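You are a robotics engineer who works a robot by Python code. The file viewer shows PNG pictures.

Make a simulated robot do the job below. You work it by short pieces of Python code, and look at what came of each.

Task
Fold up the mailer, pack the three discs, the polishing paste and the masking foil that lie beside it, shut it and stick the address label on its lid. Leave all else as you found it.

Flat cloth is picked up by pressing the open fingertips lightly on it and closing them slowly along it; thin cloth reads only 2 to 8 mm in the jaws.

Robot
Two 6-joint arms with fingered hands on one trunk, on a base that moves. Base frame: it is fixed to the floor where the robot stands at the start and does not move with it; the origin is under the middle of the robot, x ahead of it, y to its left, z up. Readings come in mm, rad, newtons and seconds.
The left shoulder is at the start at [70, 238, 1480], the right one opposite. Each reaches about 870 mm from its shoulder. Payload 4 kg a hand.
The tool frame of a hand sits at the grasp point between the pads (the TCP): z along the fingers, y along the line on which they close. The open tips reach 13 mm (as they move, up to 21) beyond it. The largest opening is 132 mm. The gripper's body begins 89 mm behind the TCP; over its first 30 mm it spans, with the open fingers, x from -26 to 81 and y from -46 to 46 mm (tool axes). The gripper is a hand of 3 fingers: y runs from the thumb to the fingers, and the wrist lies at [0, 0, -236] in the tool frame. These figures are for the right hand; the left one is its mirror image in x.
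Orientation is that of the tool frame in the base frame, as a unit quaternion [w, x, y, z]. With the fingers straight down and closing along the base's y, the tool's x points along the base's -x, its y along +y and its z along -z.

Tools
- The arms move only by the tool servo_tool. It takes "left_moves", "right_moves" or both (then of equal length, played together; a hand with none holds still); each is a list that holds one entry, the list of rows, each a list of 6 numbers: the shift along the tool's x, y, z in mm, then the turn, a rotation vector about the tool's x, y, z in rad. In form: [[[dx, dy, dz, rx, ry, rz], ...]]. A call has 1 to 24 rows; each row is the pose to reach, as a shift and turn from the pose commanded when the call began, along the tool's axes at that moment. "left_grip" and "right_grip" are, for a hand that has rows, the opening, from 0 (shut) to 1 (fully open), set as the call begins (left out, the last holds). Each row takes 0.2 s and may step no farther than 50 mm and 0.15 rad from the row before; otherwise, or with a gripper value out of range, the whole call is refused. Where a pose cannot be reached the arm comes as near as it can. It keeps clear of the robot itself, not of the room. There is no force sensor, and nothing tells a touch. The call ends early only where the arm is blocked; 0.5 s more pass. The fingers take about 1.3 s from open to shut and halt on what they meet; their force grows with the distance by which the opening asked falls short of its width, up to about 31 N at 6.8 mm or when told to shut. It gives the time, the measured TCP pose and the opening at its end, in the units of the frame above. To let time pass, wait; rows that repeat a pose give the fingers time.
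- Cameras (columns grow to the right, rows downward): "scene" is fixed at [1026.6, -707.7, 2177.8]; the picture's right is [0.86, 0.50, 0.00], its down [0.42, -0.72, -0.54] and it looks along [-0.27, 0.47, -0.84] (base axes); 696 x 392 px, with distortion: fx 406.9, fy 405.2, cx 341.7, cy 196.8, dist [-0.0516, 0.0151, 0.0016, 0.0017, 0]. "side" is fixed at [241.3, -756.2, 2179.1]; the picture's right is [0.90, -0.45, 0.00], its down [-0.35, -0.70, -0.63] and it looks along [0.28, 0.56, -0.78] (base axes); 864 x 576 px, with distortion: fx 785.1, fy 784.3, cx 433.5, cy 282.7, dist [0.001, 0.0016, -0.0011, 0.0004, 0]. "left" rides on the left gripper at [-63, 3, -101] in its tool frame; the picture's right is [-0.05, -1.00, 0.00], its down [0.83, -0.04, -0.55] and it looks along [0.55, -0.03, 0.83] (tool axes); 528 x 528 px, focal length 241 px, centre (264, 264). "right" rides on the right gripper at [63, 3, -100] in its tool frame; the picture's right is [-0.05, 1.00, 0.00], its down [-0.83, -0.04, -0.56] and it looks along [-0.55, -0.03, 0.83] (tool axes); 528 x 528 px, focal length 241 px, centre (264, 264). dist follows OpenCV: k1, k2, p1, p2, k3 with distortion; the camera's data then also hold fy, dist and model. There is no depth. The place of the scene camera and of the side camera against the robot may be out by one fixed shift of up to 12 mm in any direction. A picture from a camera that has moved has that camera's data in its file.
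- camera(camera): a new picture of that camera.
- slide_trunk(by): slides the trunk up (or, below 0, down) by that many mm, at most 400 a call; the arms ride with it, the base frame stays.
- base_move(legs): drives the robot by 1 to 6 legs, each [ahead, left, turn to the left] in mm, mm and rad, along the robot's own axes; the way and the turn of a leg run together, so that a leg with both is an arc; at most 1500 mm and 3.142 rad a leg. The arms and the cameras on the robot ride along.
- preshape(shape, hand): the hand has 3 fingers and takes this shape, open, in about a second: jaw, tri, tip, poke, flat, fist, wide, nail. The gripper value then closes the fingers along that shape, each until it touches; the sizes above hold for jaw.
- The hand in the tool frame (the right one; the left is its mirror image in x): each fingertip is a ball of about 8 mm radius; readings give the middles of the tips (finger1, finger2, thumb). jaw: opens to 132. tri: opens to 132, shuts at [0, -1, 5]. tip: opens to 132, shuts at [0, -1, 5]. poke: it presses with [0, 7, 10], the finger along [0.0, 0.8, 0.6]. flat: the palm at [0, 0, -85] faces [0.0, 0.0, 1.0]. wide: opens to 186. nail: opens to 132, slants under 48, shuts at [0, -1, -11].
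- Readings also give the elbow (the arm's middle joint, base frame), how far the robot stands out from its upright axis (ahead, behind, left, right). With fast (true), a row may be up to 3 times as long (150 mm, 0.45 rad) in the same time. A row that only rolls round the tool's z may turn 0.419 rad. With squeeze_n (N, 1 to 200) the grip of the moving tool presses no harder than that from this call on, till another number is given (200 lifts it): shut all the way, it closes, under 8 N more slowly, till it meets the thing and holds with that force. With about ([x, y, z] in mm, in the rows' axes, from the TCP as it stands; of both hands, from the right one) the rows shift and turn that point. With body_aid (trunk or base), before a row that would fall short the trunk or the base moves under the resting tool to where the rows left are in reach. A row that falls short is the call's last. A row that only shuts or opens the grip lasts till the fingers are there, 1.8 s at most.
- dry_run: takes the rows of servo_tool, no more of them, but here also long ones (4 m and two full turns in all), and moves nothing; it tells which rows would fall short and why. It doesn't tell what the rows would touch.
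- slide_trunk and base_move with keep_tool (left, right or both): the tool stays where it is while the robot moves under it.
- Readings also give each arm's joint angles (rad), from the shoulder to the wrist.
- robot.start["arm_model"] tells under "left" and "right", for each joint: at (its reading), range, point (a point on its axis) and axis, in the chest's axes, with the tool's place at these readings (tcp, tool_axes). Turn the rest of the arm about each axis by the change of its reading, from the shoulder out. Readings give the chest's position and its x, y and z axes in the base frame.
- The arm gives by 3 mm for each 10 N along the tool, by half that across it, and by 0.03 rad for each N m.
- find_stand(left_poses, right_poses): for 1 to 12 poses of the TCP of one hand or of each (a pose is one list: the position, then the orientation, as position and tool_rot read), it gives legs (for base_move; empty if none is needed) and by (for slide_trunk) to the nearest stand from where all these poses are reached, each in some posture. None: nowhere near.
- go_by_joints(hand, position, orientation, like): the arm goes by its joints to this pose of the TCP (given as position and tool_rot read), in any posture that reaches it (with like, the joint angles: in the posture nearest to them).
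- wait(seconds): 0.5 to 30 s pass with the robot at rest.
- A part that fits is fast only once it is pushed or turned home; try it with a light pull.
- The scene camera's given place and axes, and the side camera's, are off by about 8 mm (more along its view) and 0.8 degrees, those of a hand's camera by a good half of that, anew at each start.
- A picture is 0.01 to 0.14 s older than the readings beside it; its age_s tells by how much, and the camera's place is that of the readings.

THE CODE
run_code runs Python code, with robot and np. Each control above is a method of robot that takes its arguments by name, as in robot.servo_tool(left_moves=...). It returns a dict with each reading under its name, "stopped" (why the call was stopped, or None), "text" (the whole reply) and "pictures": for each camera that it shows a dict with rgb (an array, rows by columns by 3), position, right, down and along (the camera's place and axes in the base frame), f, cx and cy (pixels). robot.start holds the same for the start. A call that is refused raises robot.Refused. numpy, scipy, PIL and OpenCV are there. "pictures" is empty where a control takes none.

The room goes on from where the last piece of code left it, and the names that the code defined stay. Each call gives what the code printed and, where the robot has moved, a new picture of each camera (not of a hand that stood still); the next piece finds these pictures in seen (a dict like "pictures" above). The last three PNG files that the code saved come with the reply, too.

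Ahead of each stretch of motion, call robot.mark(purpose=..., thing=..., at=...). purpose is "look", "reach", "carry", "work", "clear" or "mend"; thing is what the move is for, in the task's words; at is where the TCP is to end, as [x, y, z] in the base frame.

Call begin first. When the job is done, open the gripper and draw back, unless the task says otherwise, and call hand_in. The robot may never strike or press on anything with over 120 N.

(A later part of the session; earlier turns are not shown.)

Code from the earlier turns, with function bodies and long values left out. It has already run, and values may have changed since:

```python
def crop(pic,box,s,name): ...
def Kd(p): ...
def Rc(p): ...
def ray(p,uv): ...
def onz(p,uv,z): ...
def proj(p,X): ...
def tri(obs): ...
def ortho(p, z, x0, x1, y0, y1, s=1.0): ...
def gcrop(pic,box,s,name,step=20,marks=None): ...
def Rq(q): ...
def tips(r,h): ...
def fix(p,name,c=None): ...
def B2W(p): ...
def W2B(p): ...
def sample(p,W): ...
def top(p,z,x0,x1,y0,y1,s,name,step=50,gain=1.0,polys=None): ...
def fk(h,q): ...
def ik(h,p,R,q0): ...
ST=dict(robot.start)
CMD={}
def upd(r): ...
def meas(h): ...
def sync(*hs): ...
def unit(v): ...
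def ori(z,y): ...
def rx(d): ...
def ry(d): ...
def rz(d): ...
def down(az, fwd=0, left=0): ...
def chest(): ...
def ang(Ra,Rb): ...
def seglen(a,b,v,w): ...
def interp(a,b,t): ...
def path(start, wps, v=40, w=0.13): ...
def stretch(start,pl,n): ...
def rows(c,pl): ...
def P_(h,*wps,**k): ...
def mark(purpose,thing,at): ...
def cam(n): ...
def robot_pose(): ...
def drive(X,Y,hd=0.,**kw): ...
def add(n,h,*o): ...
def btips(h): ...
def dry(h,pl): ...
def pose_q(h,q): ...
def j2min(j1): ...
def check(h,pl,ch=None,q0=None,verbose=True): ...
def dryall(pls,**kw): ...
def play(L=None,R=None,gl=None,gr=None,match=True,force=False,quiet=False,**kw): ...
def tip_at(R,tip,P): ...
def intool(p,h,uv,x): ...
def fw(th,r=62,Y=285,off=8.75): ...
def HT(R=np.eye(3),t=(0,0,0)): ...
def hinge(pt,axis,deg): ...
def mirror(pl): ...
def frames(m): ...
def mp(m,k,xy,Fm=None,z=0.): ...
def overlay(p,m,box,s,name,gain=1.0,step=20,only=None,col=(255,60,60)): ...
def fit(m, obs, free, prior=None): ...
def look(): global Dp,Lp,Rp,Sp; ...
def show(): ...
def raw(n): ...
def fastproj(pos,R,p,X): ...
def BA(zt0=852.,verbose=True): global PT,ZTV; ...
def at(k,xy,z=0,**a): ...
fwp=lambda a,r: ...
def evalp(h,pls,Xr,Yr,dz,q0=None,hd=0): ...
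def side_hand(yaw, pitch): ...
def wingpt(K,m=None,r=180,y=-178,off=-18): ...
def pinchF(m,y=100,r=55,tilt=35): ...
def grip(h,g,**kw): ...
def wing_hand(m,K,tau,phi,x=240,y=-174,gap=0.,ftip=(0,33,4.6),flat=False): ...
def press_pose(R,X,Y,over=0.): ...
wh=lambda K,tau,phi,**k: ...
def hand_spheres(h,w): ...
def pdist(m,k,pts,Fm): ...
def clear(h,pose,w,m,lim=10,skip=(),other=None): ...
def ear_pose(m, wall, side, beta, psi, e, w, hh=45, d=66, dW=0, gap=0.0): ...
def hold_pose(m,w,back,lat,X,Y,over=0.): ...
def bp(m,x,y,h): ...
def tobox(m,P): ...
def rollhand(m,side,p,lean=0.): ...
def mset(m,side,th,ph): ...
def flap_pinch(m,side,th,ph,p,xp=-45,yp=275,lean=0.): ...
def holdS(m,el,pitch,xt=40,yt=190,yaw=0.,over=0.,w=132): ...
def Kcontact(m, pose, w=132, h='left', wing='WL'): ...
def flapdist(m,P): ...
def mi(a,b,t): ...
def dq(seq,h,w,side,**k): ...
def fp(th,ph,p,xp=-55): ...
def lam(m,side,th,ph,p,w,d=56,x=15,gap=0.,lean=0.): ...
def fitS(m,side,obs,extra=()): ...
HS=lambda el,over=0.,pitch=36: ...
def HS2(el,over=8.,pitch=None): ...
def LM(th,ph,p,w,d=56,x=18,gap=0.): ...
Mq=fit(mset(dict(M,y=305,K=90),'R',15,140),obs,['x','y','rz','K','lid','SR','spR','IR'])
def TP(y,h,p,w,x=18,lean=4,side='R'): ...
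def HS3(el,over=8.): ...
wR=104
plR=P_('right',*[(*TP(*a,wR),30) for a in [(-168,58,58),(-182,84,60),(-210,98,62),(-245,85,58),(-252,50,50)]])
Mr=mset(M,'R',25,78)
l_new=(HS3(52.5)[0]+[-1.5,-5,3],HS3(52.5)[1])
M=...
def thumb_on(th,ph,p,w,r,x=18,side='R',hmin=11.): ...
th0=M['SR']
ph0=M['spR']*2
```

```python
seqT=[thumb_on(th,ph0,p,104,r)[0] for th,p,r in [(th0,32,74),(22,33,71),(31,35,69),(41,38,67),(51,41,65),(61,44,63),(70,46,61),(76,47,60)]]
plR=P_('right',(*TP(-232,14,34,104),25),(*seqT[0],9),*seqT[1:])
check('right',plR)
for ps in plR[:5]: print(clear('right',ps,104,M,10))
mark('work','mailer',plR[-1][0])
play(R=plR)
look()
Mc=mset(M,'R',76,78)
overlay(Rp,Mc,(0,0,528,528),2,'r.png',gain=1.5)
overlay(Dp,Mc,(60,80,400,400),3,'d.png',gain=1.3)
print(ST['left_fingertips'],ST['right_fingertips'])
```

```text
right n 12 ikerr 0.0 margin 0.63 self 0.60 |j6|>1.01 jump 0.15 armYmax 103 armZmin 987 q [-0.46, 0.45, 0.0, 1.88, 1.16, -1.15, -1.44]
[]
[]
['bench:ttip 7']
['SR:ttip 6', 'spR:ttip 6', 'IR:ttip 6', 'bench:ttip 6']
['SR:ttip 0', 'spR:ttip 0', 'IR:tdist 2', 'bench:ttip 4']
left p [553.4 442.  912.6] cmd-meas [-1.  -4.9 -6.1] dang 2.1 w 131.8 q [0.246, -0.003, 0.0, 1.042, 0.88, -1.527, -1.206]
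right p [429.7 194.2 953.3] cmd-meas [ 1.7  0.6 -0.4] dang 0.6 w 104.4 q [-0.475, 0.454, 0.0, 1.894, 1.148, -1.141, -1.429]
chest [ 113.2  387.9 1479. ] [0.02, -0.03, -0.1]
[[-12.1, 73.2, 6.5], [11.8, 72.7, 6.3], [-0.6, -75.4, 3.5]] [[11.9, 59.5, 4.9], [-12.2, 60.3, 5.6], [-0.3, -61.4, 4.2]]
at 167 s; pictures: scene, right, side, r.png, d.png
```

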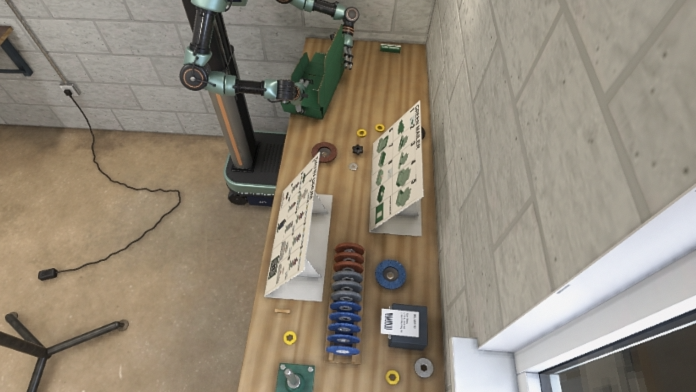

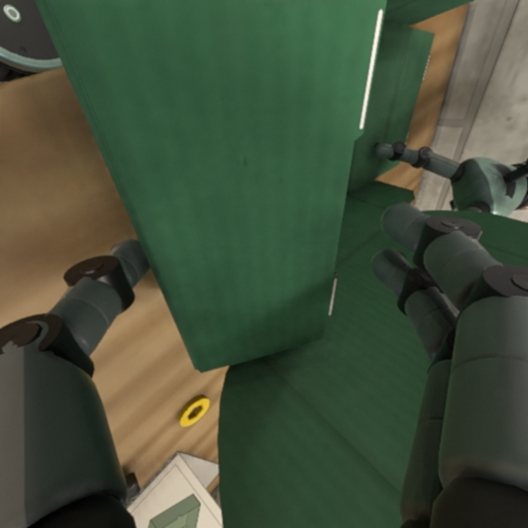

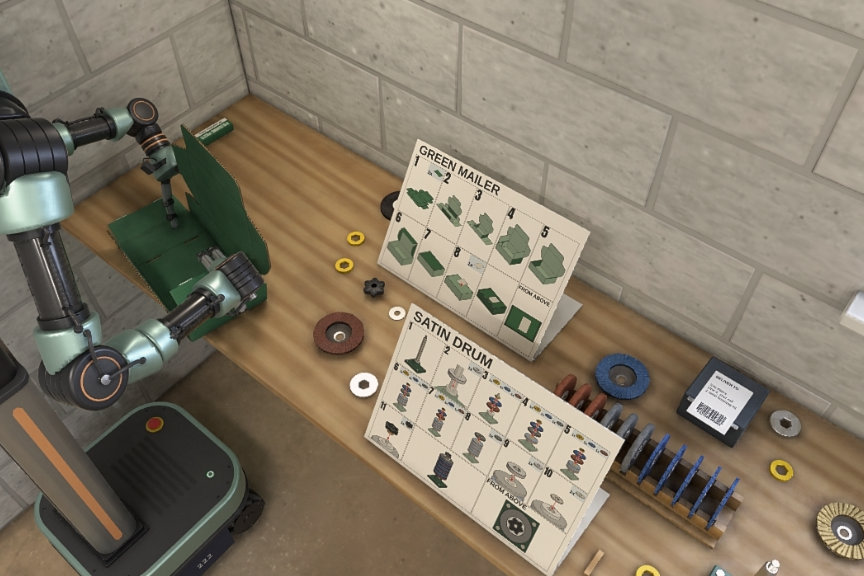

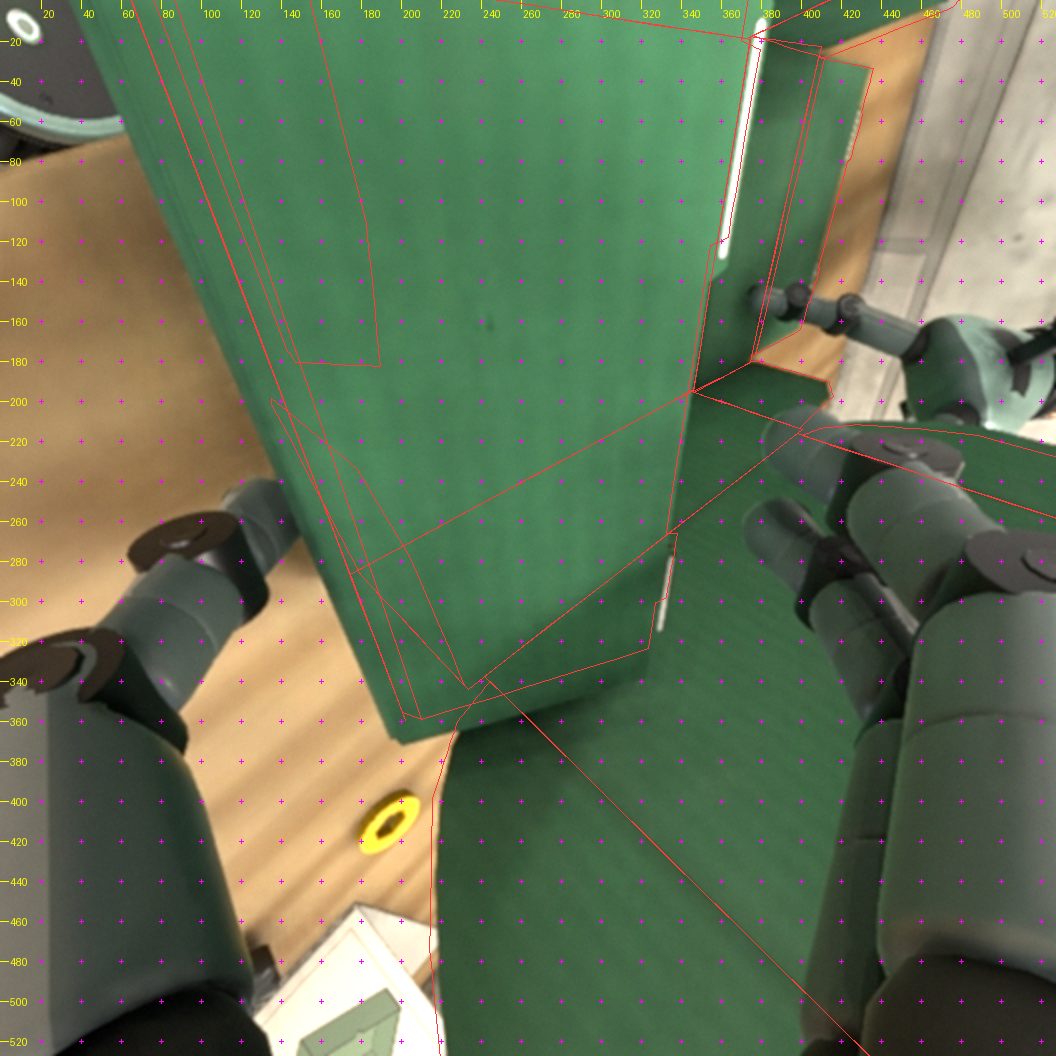

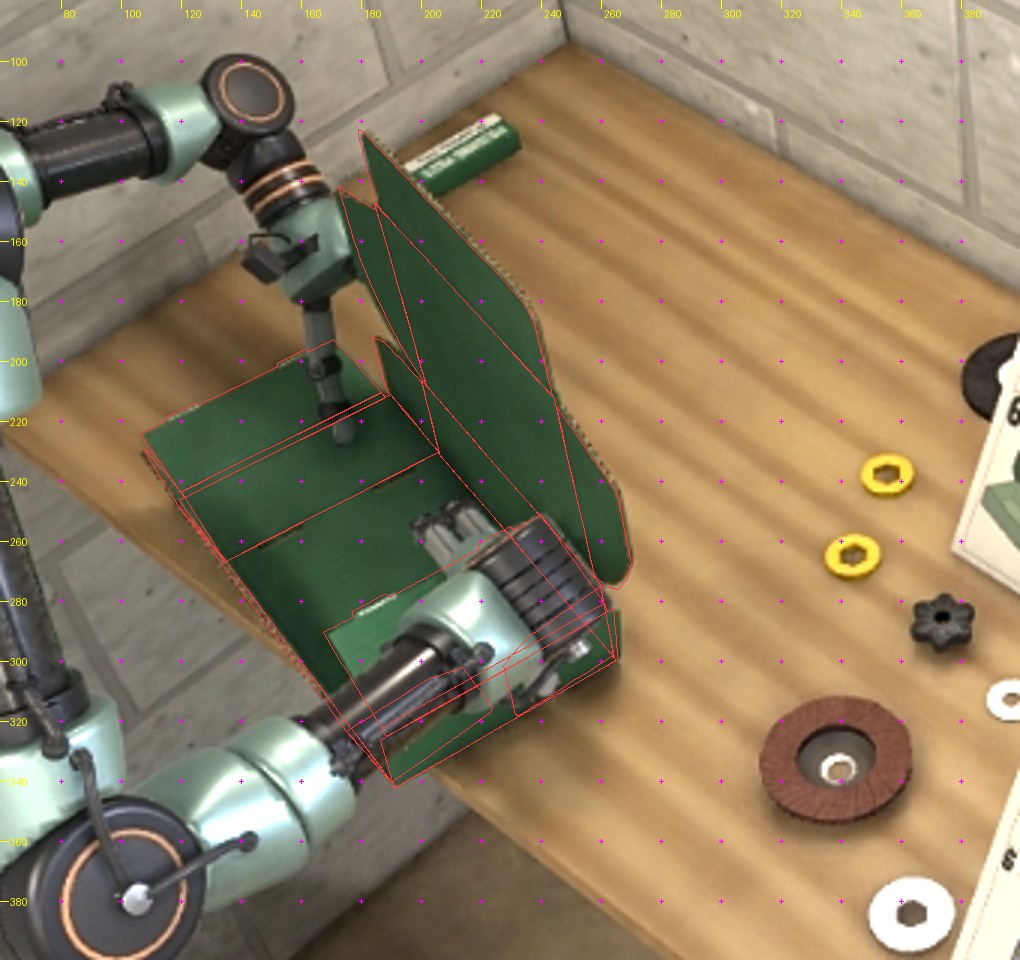

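```python
def phi_contact(ps,w,th=90.,side='R'):
    h='right' if side=='R' else 'left'
    Sx,N=hand_spheres(h,w); idx=[i for i,n in enumerate(N) if n[0]=='f']; pts=Sx[idx,:3]@ps[1].T+ps[0]
    for ph in np.arange(185,60,-1.):
        mm=mset(M,side,th,ph); Fm=frames(mm); d=pdist(mm,'I'+side,pts,Fm)-Sx[idx,3]; i=d.argmin()
        L=(np.linalg.inv(Fm['I'+side])@np.r_[pts[i],1])[:3]
        if d[i]<0 and L[2]<0: return ph,N[idx[i]],round(abs(L[1])-217.5)
plR=P_('right',*[(*TP(*a,68),14) for a in [(-144,60,48),(-143.5,48,52),(-143.5,38,55),(-143.5,31,58)]])
for ps in plR: print(phi_contact(ps,68),clear('right',ps,68,mset(M,'R',89,100),5,skip=('IR','eKR')))
check('right',plR)
mark('work','mailer',plR[-1][0])
play(R=plR,gr=68/132,squeeze_n=15)
look()
Mc=mset(M,'R',89,104)
overlay(Rp,Mc,(0,0,528,528),2,'r.png',gain=1.5)
overlay(Dp,Mc,(130,200,310,380),5,'d.png',gain=1.3)
overlay(Lp,Mc,(0,0,528,264),2,'l.png',gain=1.8)
print(ST['left_fingertips'],ST['right_fingertips'],[np.round(tobox(M,t)) for t in btips('right')])
```

```text
(np.float64(65.0), 'ftip', 57) ['SR:ttip 0']
(np.float64(74.0), 'ftip', 55) ['SR:ttip 0']
(np.float64(82.0), 'ftip', 54) ['SR:ttip 0']
(np.float64(96.0), 'ftip', 53) ['SR:ttip 0']
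(np.float64(107.0), 'ftip', 56) ['SR:ttip 0']
right n 5 ikerr 0.0 margin 0.65 self 0.42 |j6|>1.15 jump 0.10 armYmax 143 armZmin 1055 q [-0.41, 0.27, 0.0, 1.84, 0.79, -1.24, -1.41]
left p [551.5 441.  911.6] cmd-meas [ 1.  -3.9 -5.1] dang 2.2 w 130.2 q [0.246, -0.003, 0.0, 1.04, 0.88, -1.525, -1.21]
right p [428.3 196.3 910.2] cmd-meas [ 4.3  4.  -0.3] dang 1.5 w 63.7 q [-0.428, 0.271, 0.0, 1.871, 0.763, -1.243, -1.395]
chest [ 112.6  386.1 1479. ] [0.07, -0.06, -0.12]
[[-12.2, 74.0, 5.3], [11.8, 72.7, 6.3], [0.5, -74.6, 2.4]] [[12.6, 34.1, 5.5], [-11.7, 33.4, 4.5], [0.0, -47.5, 4.0]] [array([  2., -82.,  69.]), array([ 26., -84.,  71.]), array([  15., -153.,   30.])]
at 168 s; pictures: scene, right, side, r.png, d.png, l.png
```

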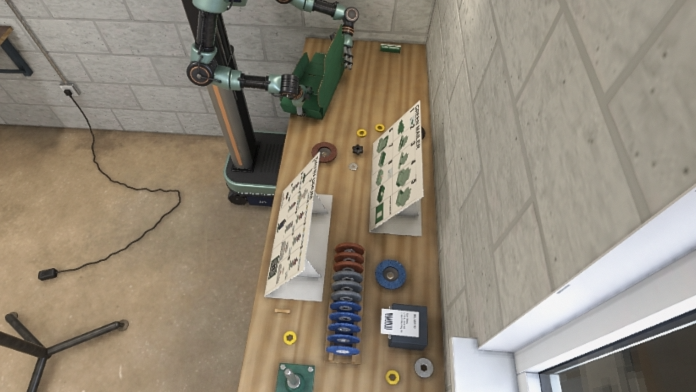

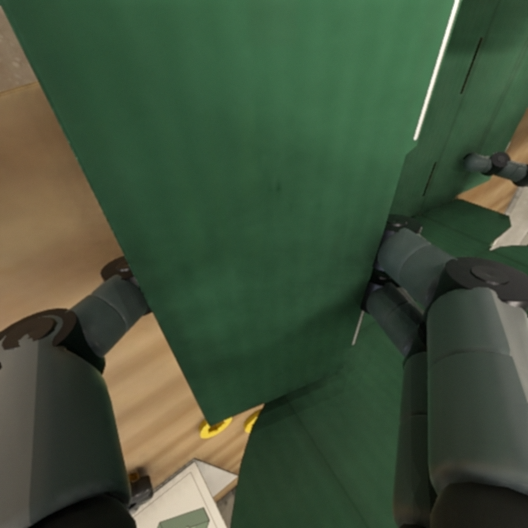

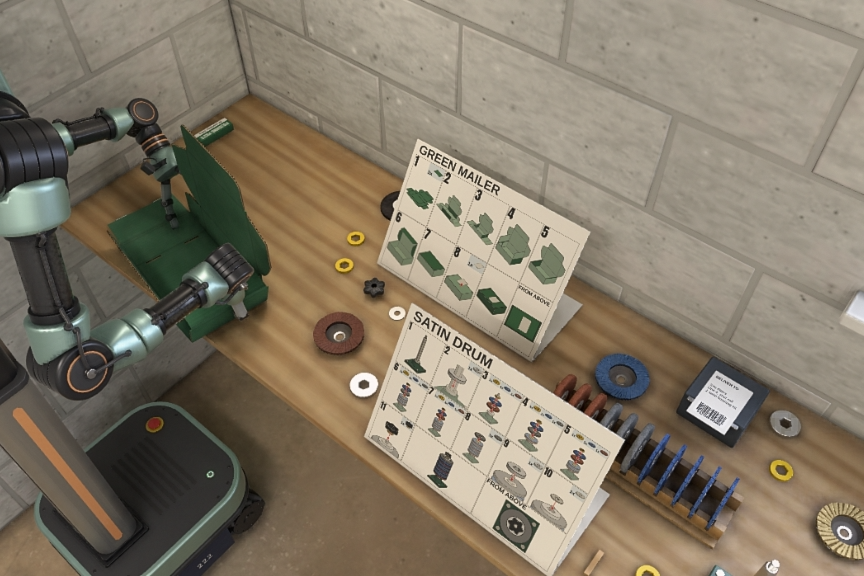

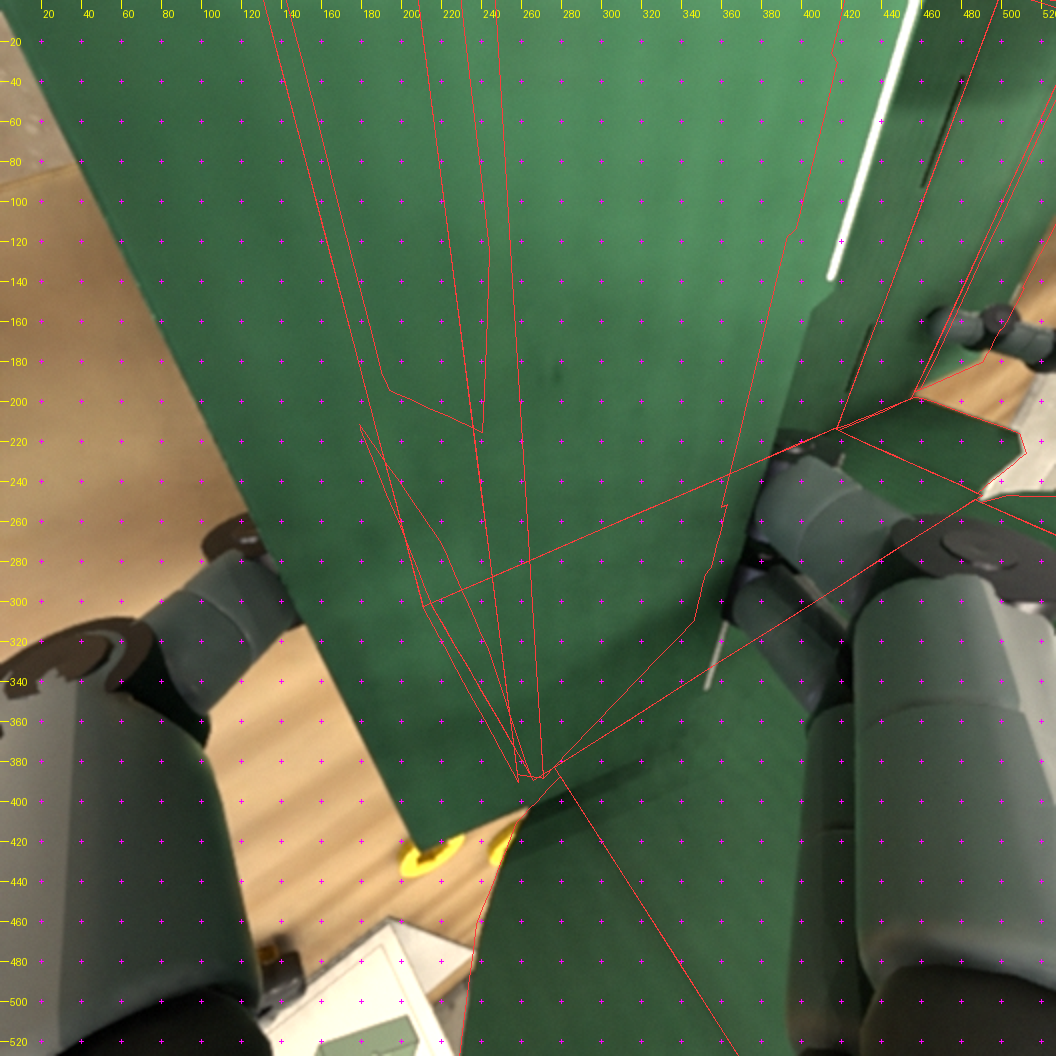

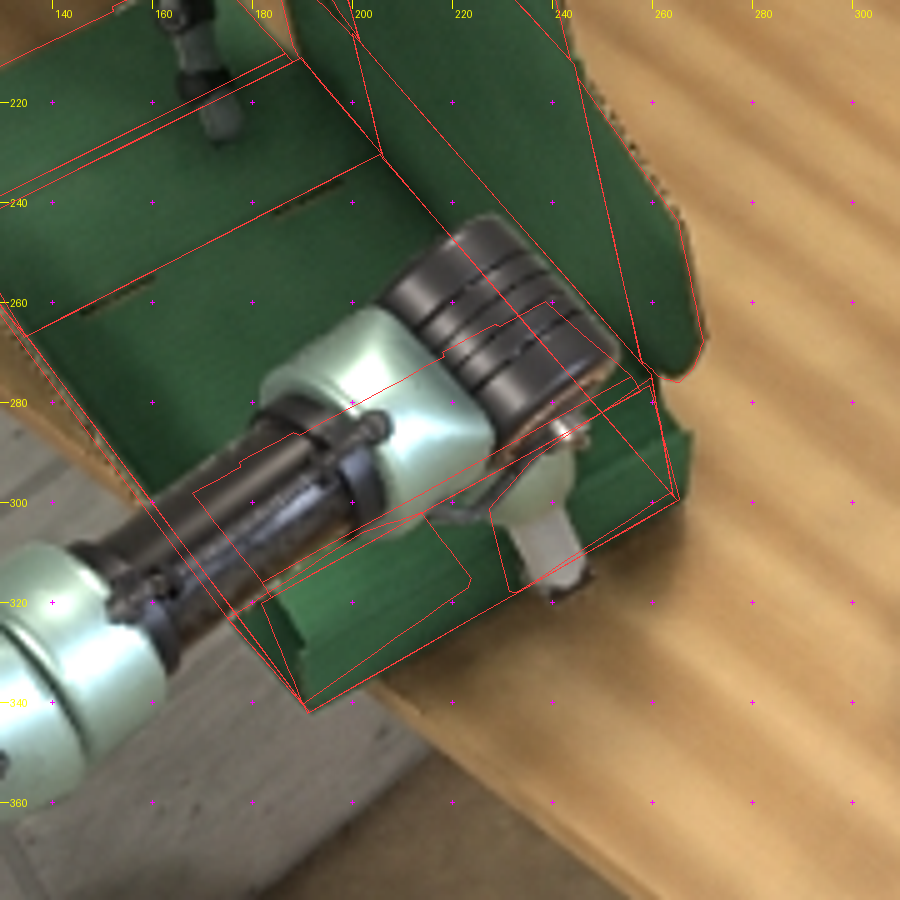

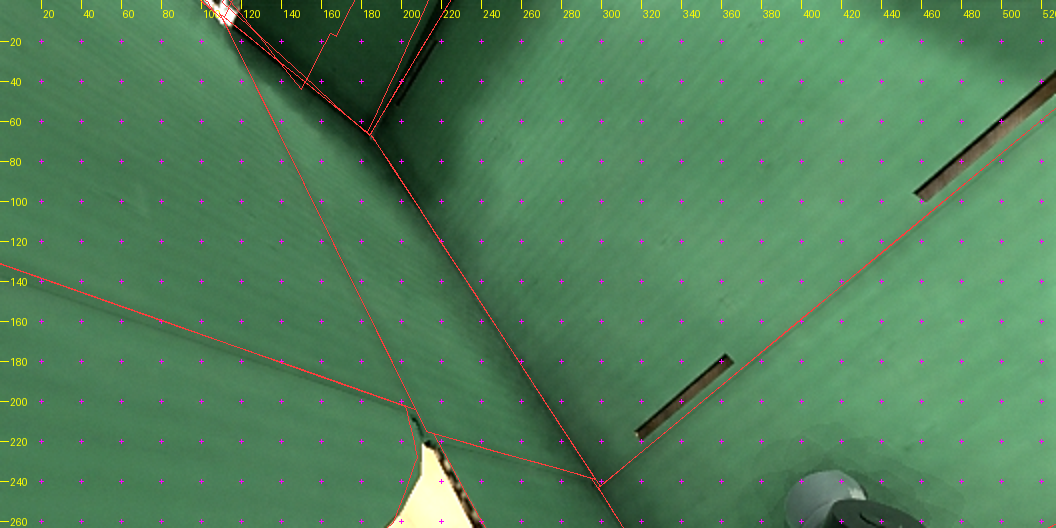

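```python
Mq=fitS(mset(M,'R',70,100),'R',[(Rp,'IR',(85,-217.5),(212,425)),(Rp,'IR',(83,-293.5),(343,372)),(Rp,'IR',(-33,-293.5),(405,156)),(Dp,'SR',(89.5,-210.5),(268,286)),(Dp,'SR',(-89.5,-210.5),(188,330.5))],extra=('x',))
overlay(Rp,Mq,(0,0,528,528),2,'r.png',gain=1.5)
gcrop(np.clip(Sp['rgb']*1.4,0,255).astype(np.uint8),(260,50,350,130),10,'s.png')
gcrop(np.clip(Dp['rgb']*1.5,0,255).astype(np.uint8),(150,230,290,350),8,'d.png')
print(np.round(tobox(M,mp(Mq,'IR',(0,-217.5)))),np.round(tobox(M,mp(Mq,'SR',(0,-210.5)))),np.round(tobox(M,mp(Mq,'IR',(0,-293.5)))))
print(clear('right',meas('right'),55,Mq,15))
```

```text
[ 65.3 101.  440.1] [-0.4 -8.  -0.3 -1.9  0.7  0.5  0.9  1.1  3.2  0.7]
[   3. -162.   77.] [   3. -165.   71.] [  3. -88.  95.]
['eFR:ttip 15', 'eKR:ttip -4', 'SR:tdist -9', 'spR:tmid -3', 'IR:fmid -12']
at 168 s; pictures: r.png, s.png, d.png
```

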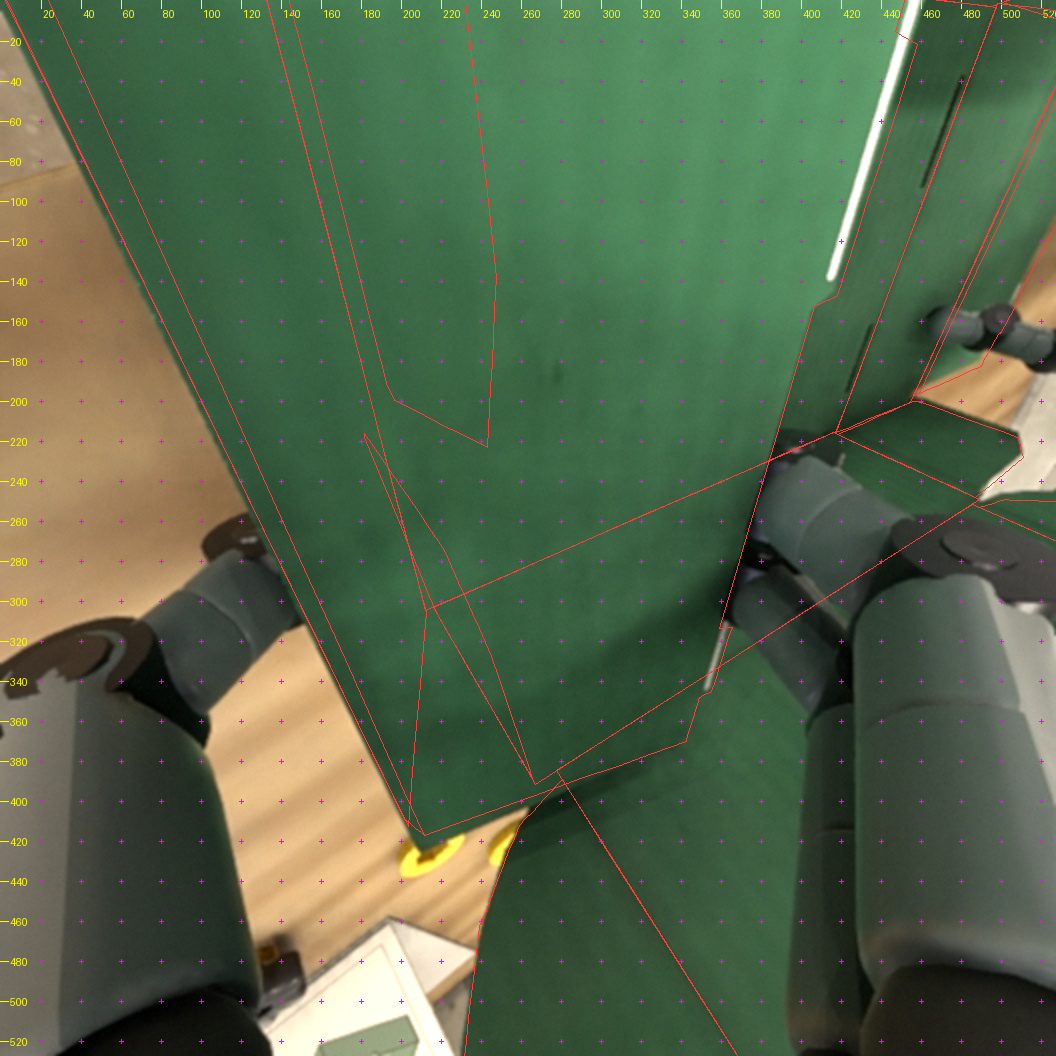

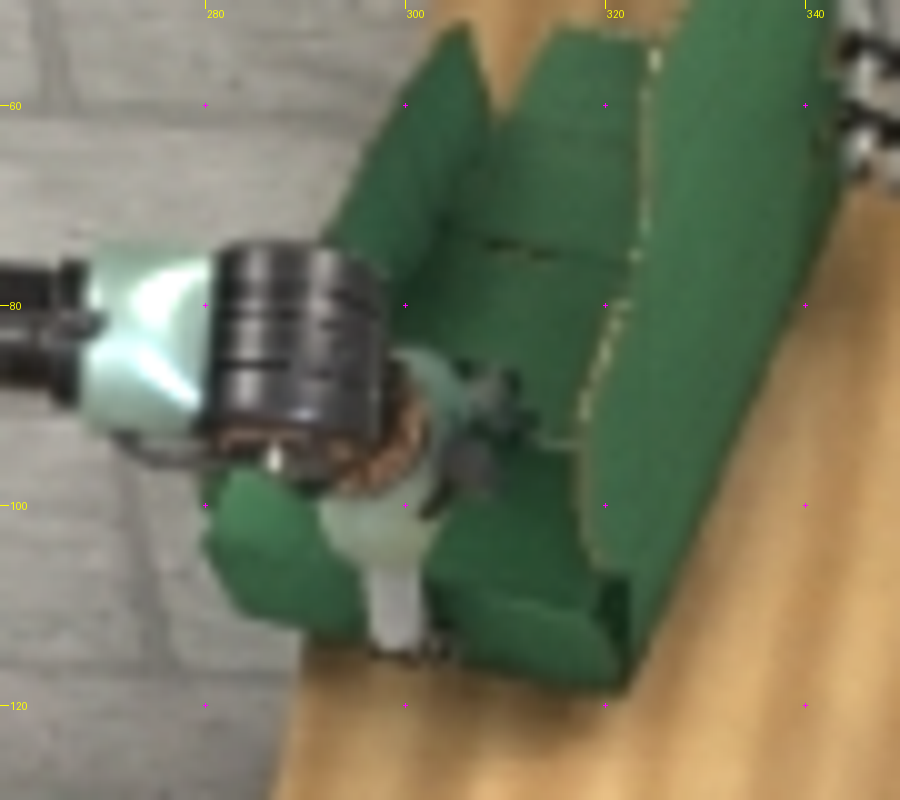

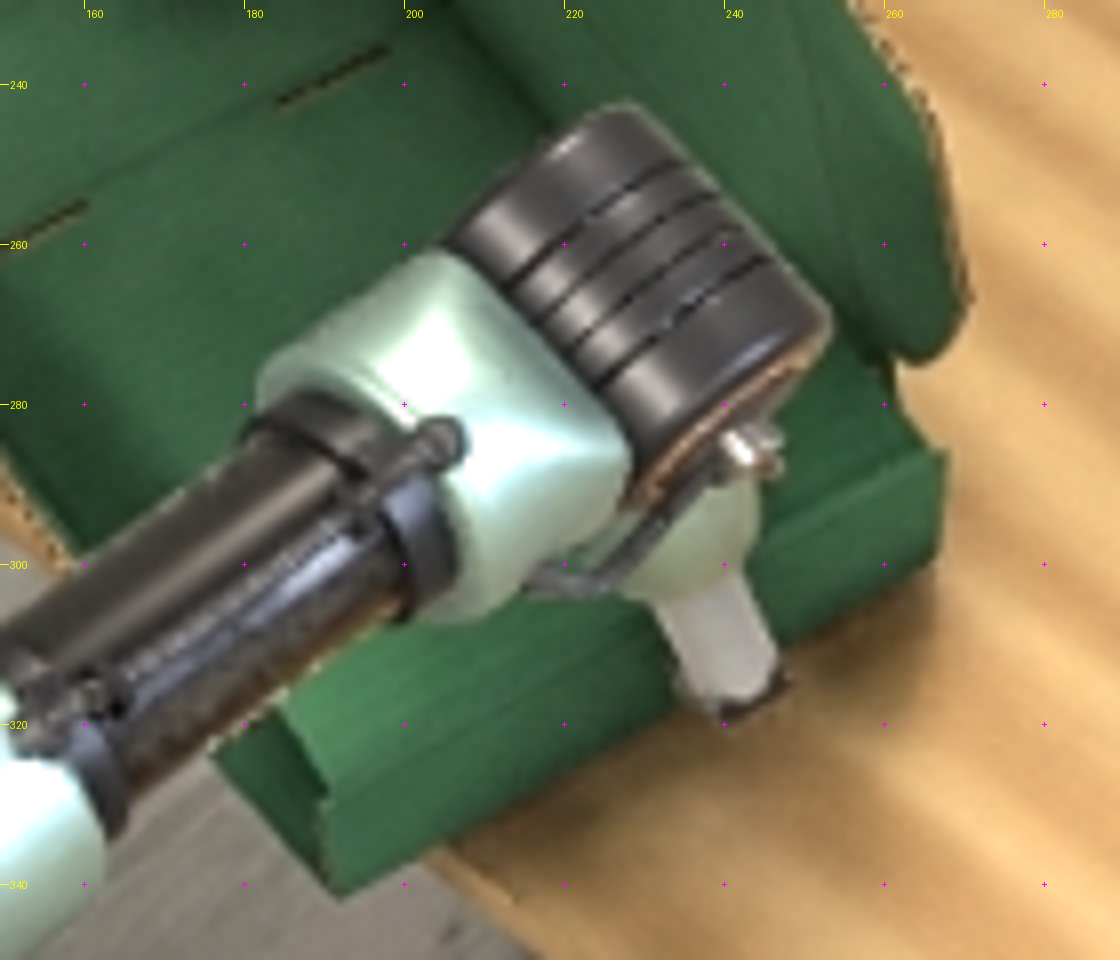

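```python
wR=112
p,R_=CMD['right']
plR=P_('right',(p+[0,-3,3],R_,2.5),(*TP(-174,44,47,wR),20),(*TP(-172,54,40,wR),20),(*TP(-160,58,41,wR),12),(*TP(-147,58,42,wR),7))
check('right',plR)
for ps in plR: print(np.round(tobox(M,ps[0])),clear('right',ps,wR,mset(M,'R',58,82),12,skip=('SR','spR','eKR')))
mark('mend','mailer',plR[-1][0])
play(R=plR,gr=wR/132,squeeze_n=15)
look()
Mc=mset(M,'R',85,80)
overlay(Rp,Mc,(0,0,528,528),2,'r.png',gain=1.5)
overlay(Dp,Mc,(130,200,310,380),5,'d.png',gain=1.3)
print(ST['left_fingertips'],ST['right_fingertips'],[np.round(tobox(M,t)) for t in btips('right')])
```

```text
right n 9 ikerr 0.0 margin 0.66 self 0.42 |j6|>1.08 jump 0.23 armYmax 142 armZmin 1056 q [-0.46, 0.45, 0.0, 1.85, 1.26, -1.13, -1.5]
[  18. -111.   58.] ['IR:tprox -3']
[  18. -112.   60.] ['IR:tprox -1']
[  18. -121.   75.] ['IR:tmid 5']
[  18. -129.   91.] ['IR:tmid 5']
[  18. -134.  106.] ['IR:tdist 2']
[  18. -127.  108.] ['IR:tdist -4']
[  18. -121.  109.] ['IR:tmid -7']
[  18. -114.  109.] ['IR:tmid -11']
[  18. -107.  109.] ['IR:tmid -10']
left p [553.4 443.1 912. ] cmd-meas [-1.  -6.  -5.5] dang 2.2 w 131.0 q [0.246, -0.003, 0.0, 1.042, 0.878, -1.527, -1.208]
right p [431.4 202.3 962.8] cmd-meas [ 1.7  0.7 -1.2] dang 0.6 w 116.7 q [-0.475, 0.471, 0.0, 1.876, 1.265, -1.119, -1.485]
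chest [ 112.3  389.1 1480.3] [0.01, -0.04, -0.1]
[[-12.2, 74.0, 5.3], [11.8, 72.7, 6.3], [-0.4, -73.1, 4.2]] [[12.5, 63.9, 5.5], [-12.0, 64.2, 5.2], [0.0, -72.9, 3.9]] [array([  4., -60., 153.]), array([ 29., -61., 154.]), array([  16., -154.,   54.])]
at 171 s; pictures: scene, right, side, r.png, d.png
```

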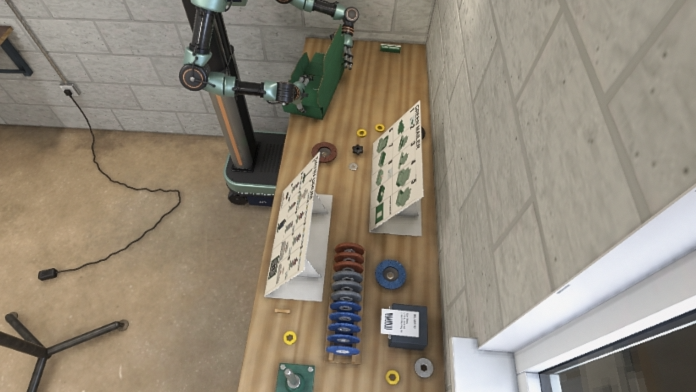

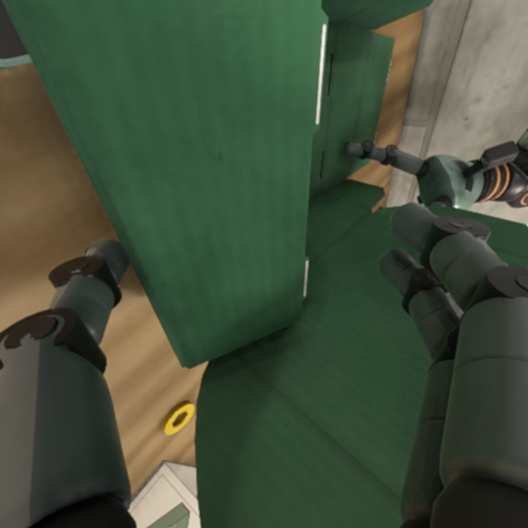

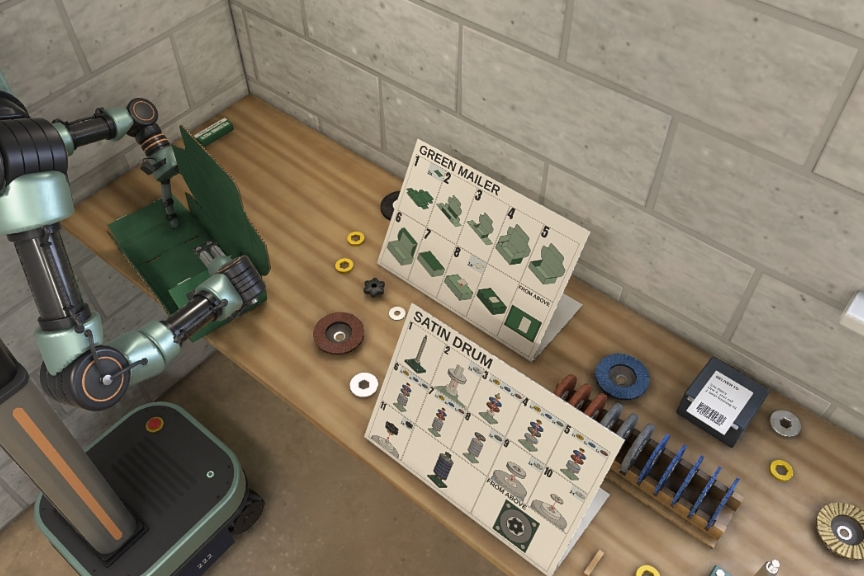

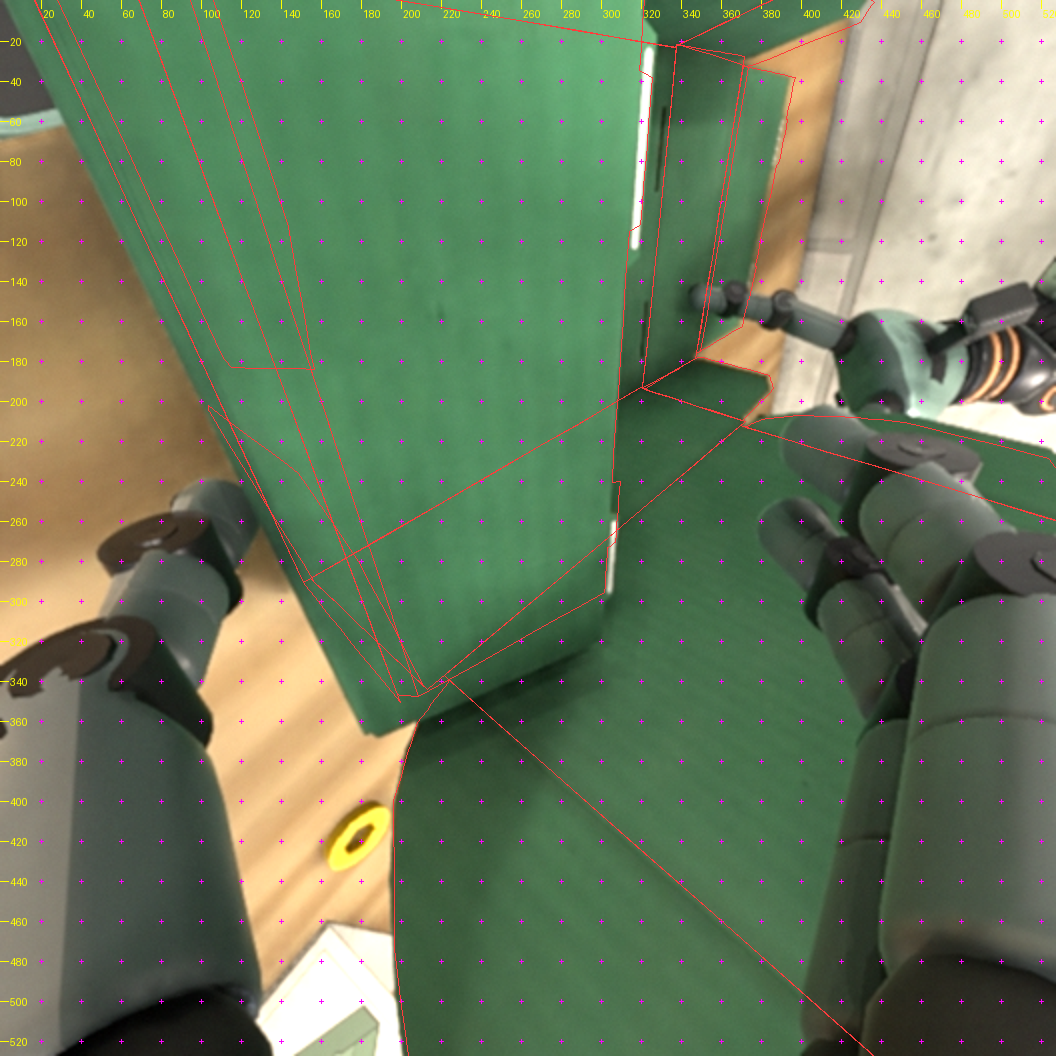

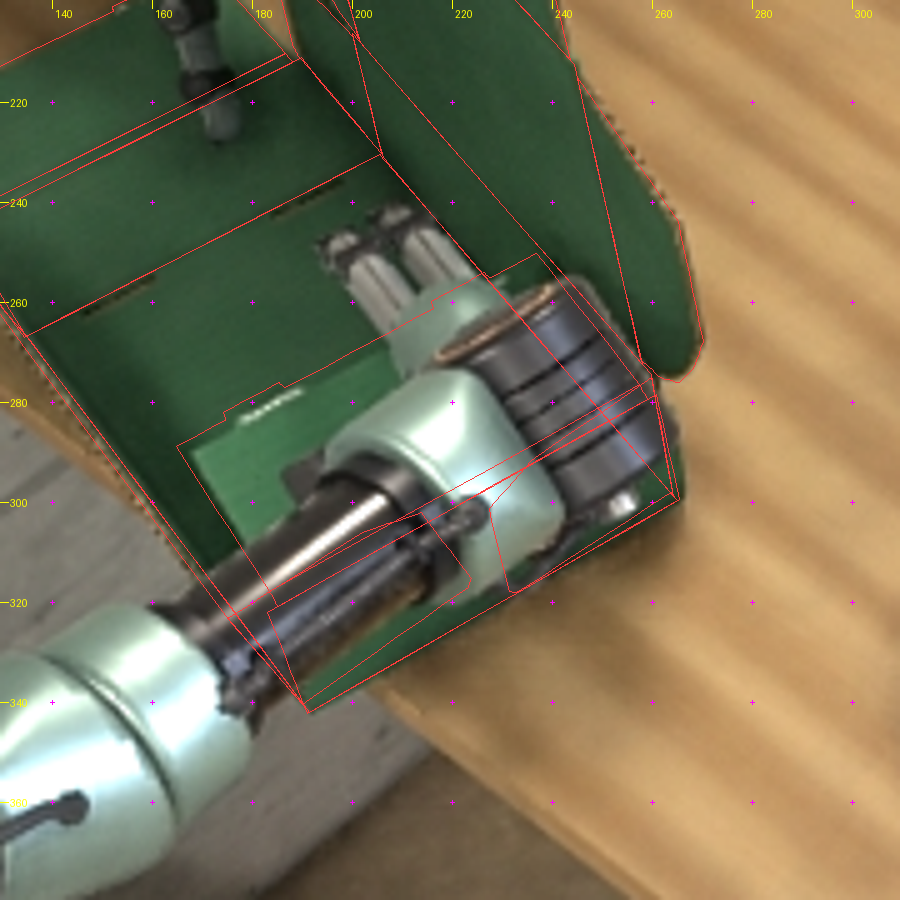

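```python
plR=P_('right',(*TP(-143,58,42,68),11),(*TP(-142.5,52,47,68),14),(*TP(-142.5,45,51,68),14))
for ps in plR: print(np.round(tobox(M,ps[0])),phi_contact(ps,68))
mark('work','mailer',plR[-1][0])
play(R=plR,gr=68/132,squeeze_n=200)
look()
Mc=mset(M,'R',89,86)
overlay(Rp,Mc,(0,0,528,528),2,'r.png',gain=1.5)
overlay(Dp,Mc,(130,200,310,380),5,'d.png',gain=1.3)
print(ST['left_fingertips'],ST['right_fingertips'],[np.round(tobox(M,t)) for t in btips('right')])
```

```text
[  18. -112.  101.] None
[  18. -117.   92.] None
[  18. -114.   84.] (np.float64(72.0), 'ftip', 54)
[  18. -112.   75.] (np.float64(84.0), 'ftip', 53)
left p [553.4 443.  912.1] cmd-meas [-1.  -5.9 -5.6] dang 2.1 w 130.2 q [0.246, -0.003, 0.0, 1.042, 0.881, -1.527, -1.208]
right p [429.9 195.6 927.9] cmd-meas [ 2.1  2.3 -0.1] dang 0.5 w 74.6 q [-0.449, 0.37, 0.0, 1.855, 1.007, -1.173, -1.44]
chest [ 112.4  389.  1480.3] [0.02, -0.03, -0.1]
[[-12.4, 73.0, 5.2], [11.8, 72.7, 6.3], [-0.4, -73.1, 4.2]] [[12.1, 36.6, 4.5], [-12.2, 38.7, 5.4], [-0.5, -55.8, 5.1]] [array([  4., -83.,  94.]), array([ 29., -81.,  95.]), array([  17., -155.,   36.])]
at 172 s; pictures: scene, right, side, r.png, d.png
```

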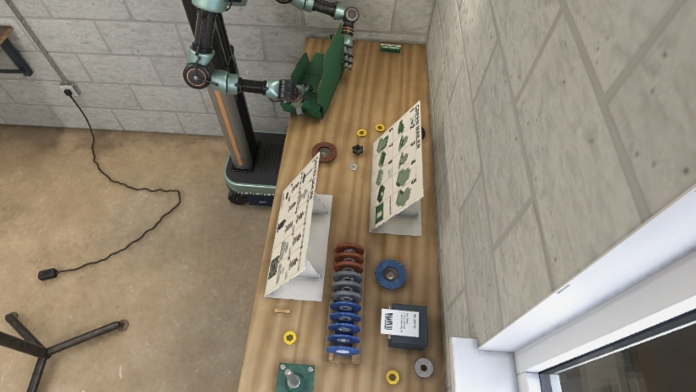

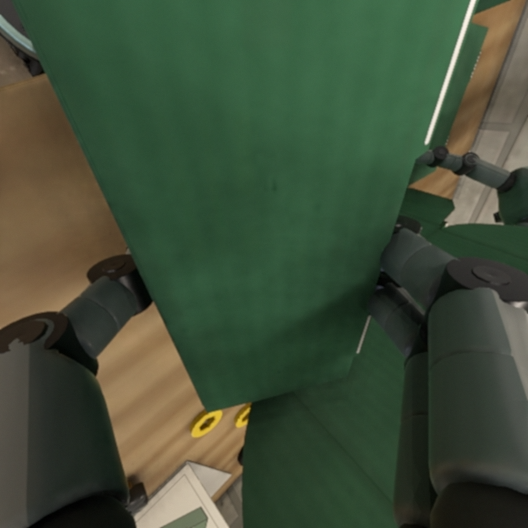

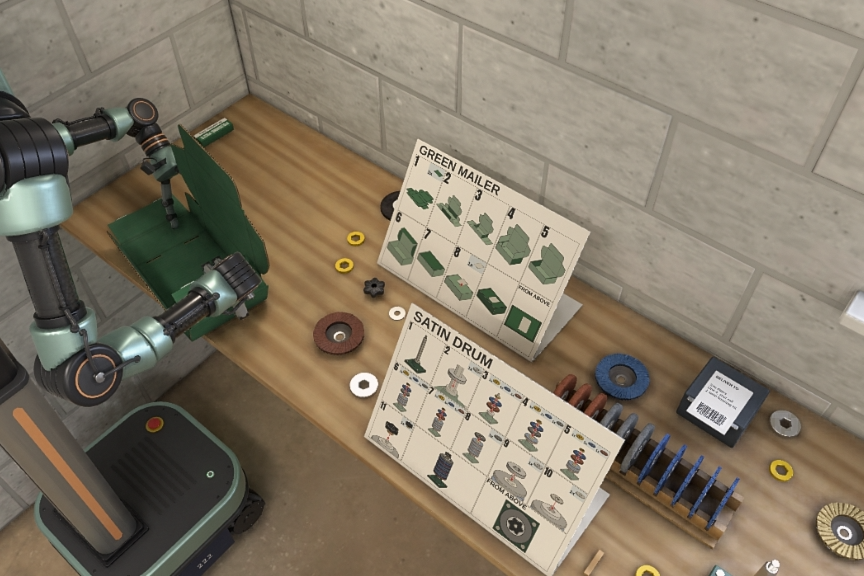

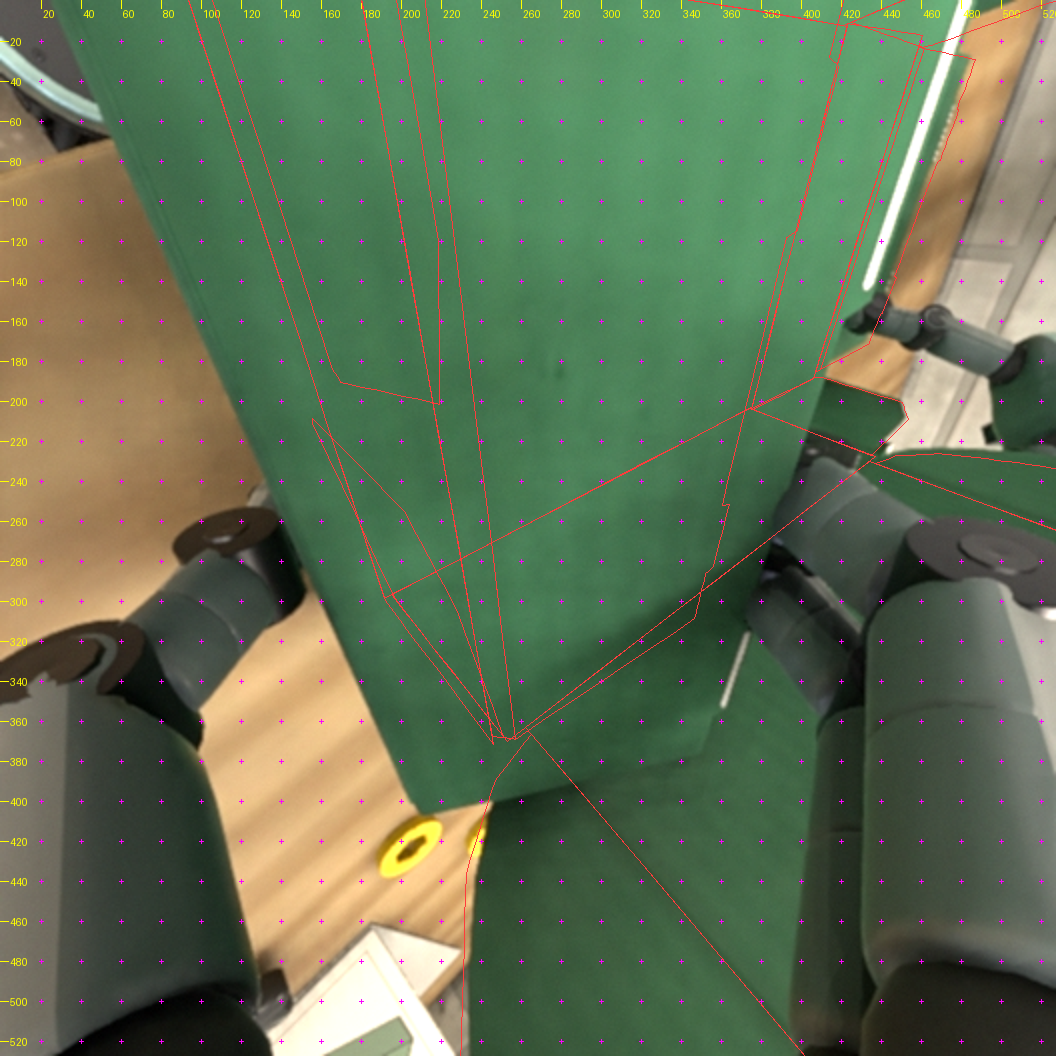

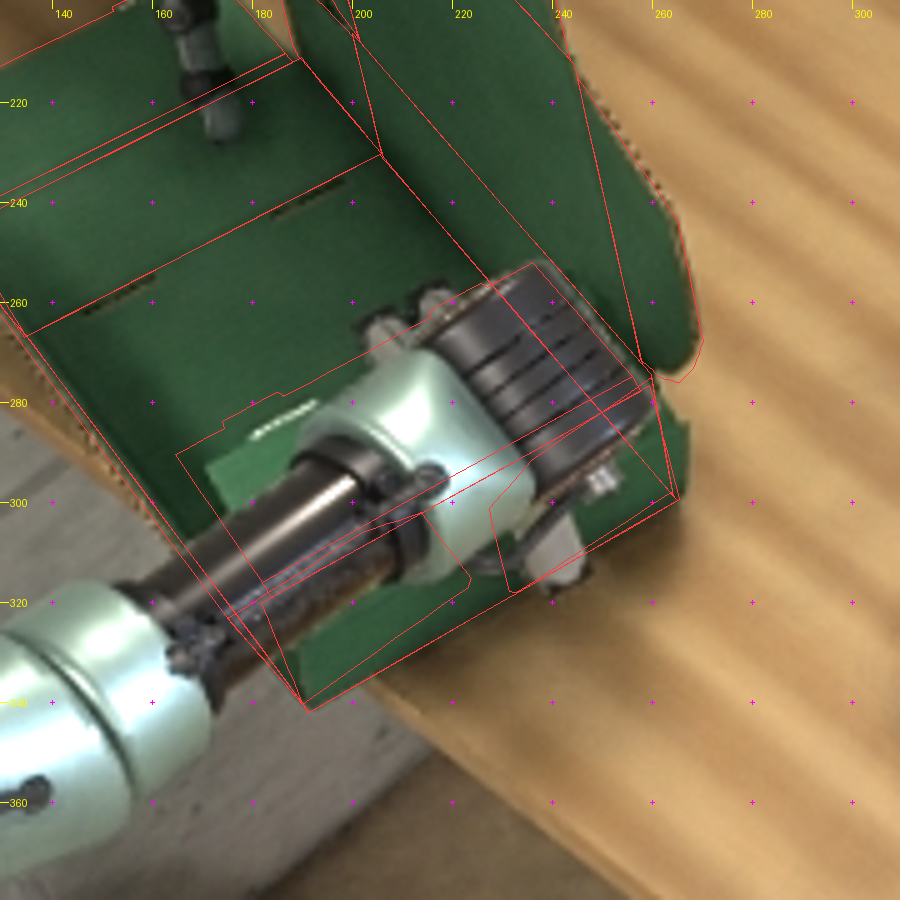

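```python
wR=108
p,R_=CMD['right']
plR=P_('right',(p+[0,-1,4],R_,2.5),(*TP(-166,58,42,wR),14),(*TP(-152,58,42,wR),10),(*TP(-143,52,43,wR),7),(*TP(-141,44,45,wR),7))
check('right',plR)
for ps in plR: print(np.round(tobox(M,ps[0])))
mark('mend','mailer',plR[-1][0])
play(R=plR,gr=wR/132,squeeze_n=200)
look()
Mc=mset(M,'R',90,80)
overlay(Rp,Mc,(0,0,528,528),2,'r.png',gain=1.5)
overlay(Dp,Mc,(130,200,310,380),5,'d.png',gain=1.3)
print(ST['left_fingertips'],ST['right_fingertips'],[np.round(tobox(M,t)) for t in btips('right')])
```

```text
right n 11 ikerr 0.0 margin 0.67 self 0.52 |j6|>1.09 jump 0.11 armYmax 117 armZmin 1056 q [-0.43, 0.39, 0.0, 1.82, 1.15, -1.15, -1.5]
[  18. -112.   77.]
[  18. -113.   79.]
[  18. -118.   88.]
[  18. -122.   98.]
[  18. -127.  107.]
[  18. -120.  107.]
[  18. -113.  107.]
[  18. -108.  104.]
[  18. -103.  101.]
[  18. -101.   96.]
[  18. -100.   91.]
left p [553.4 443.  912.2] cmd-meas [-1.  -5.9 -5.7] dang 2.1 w 132.1 q [0.244, -0.003, 0.0, 1.042, 0.88, -1.527, -1.208]
right p [433.5 209.3 944.7] cmd-meas [ 1.1  0.8 -0.7] dang 0.5 w 115.1 q [-0.45, 0.391, 0.0, 1.854, 1.138, -1.155, -1.477]
chest [ 112.4  388.8 1480.3] [0.02, -0.04, -0.1]
[[-12.4, 73.0, 5.2], [11.8, 72.7, 6.3], [-0.5, -74.0, 4.5]] [[12.5, 62.2, 5.9], [-12.0, 62.6, 5.3], [0.1, -73.0, 2.9]] [array([  5., -51., 131.]), array([ 29., -53., 133.]), array([  17., -151.,   39.])]
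at 176 s; pictures: scene, right, side, r.png, d.png
```

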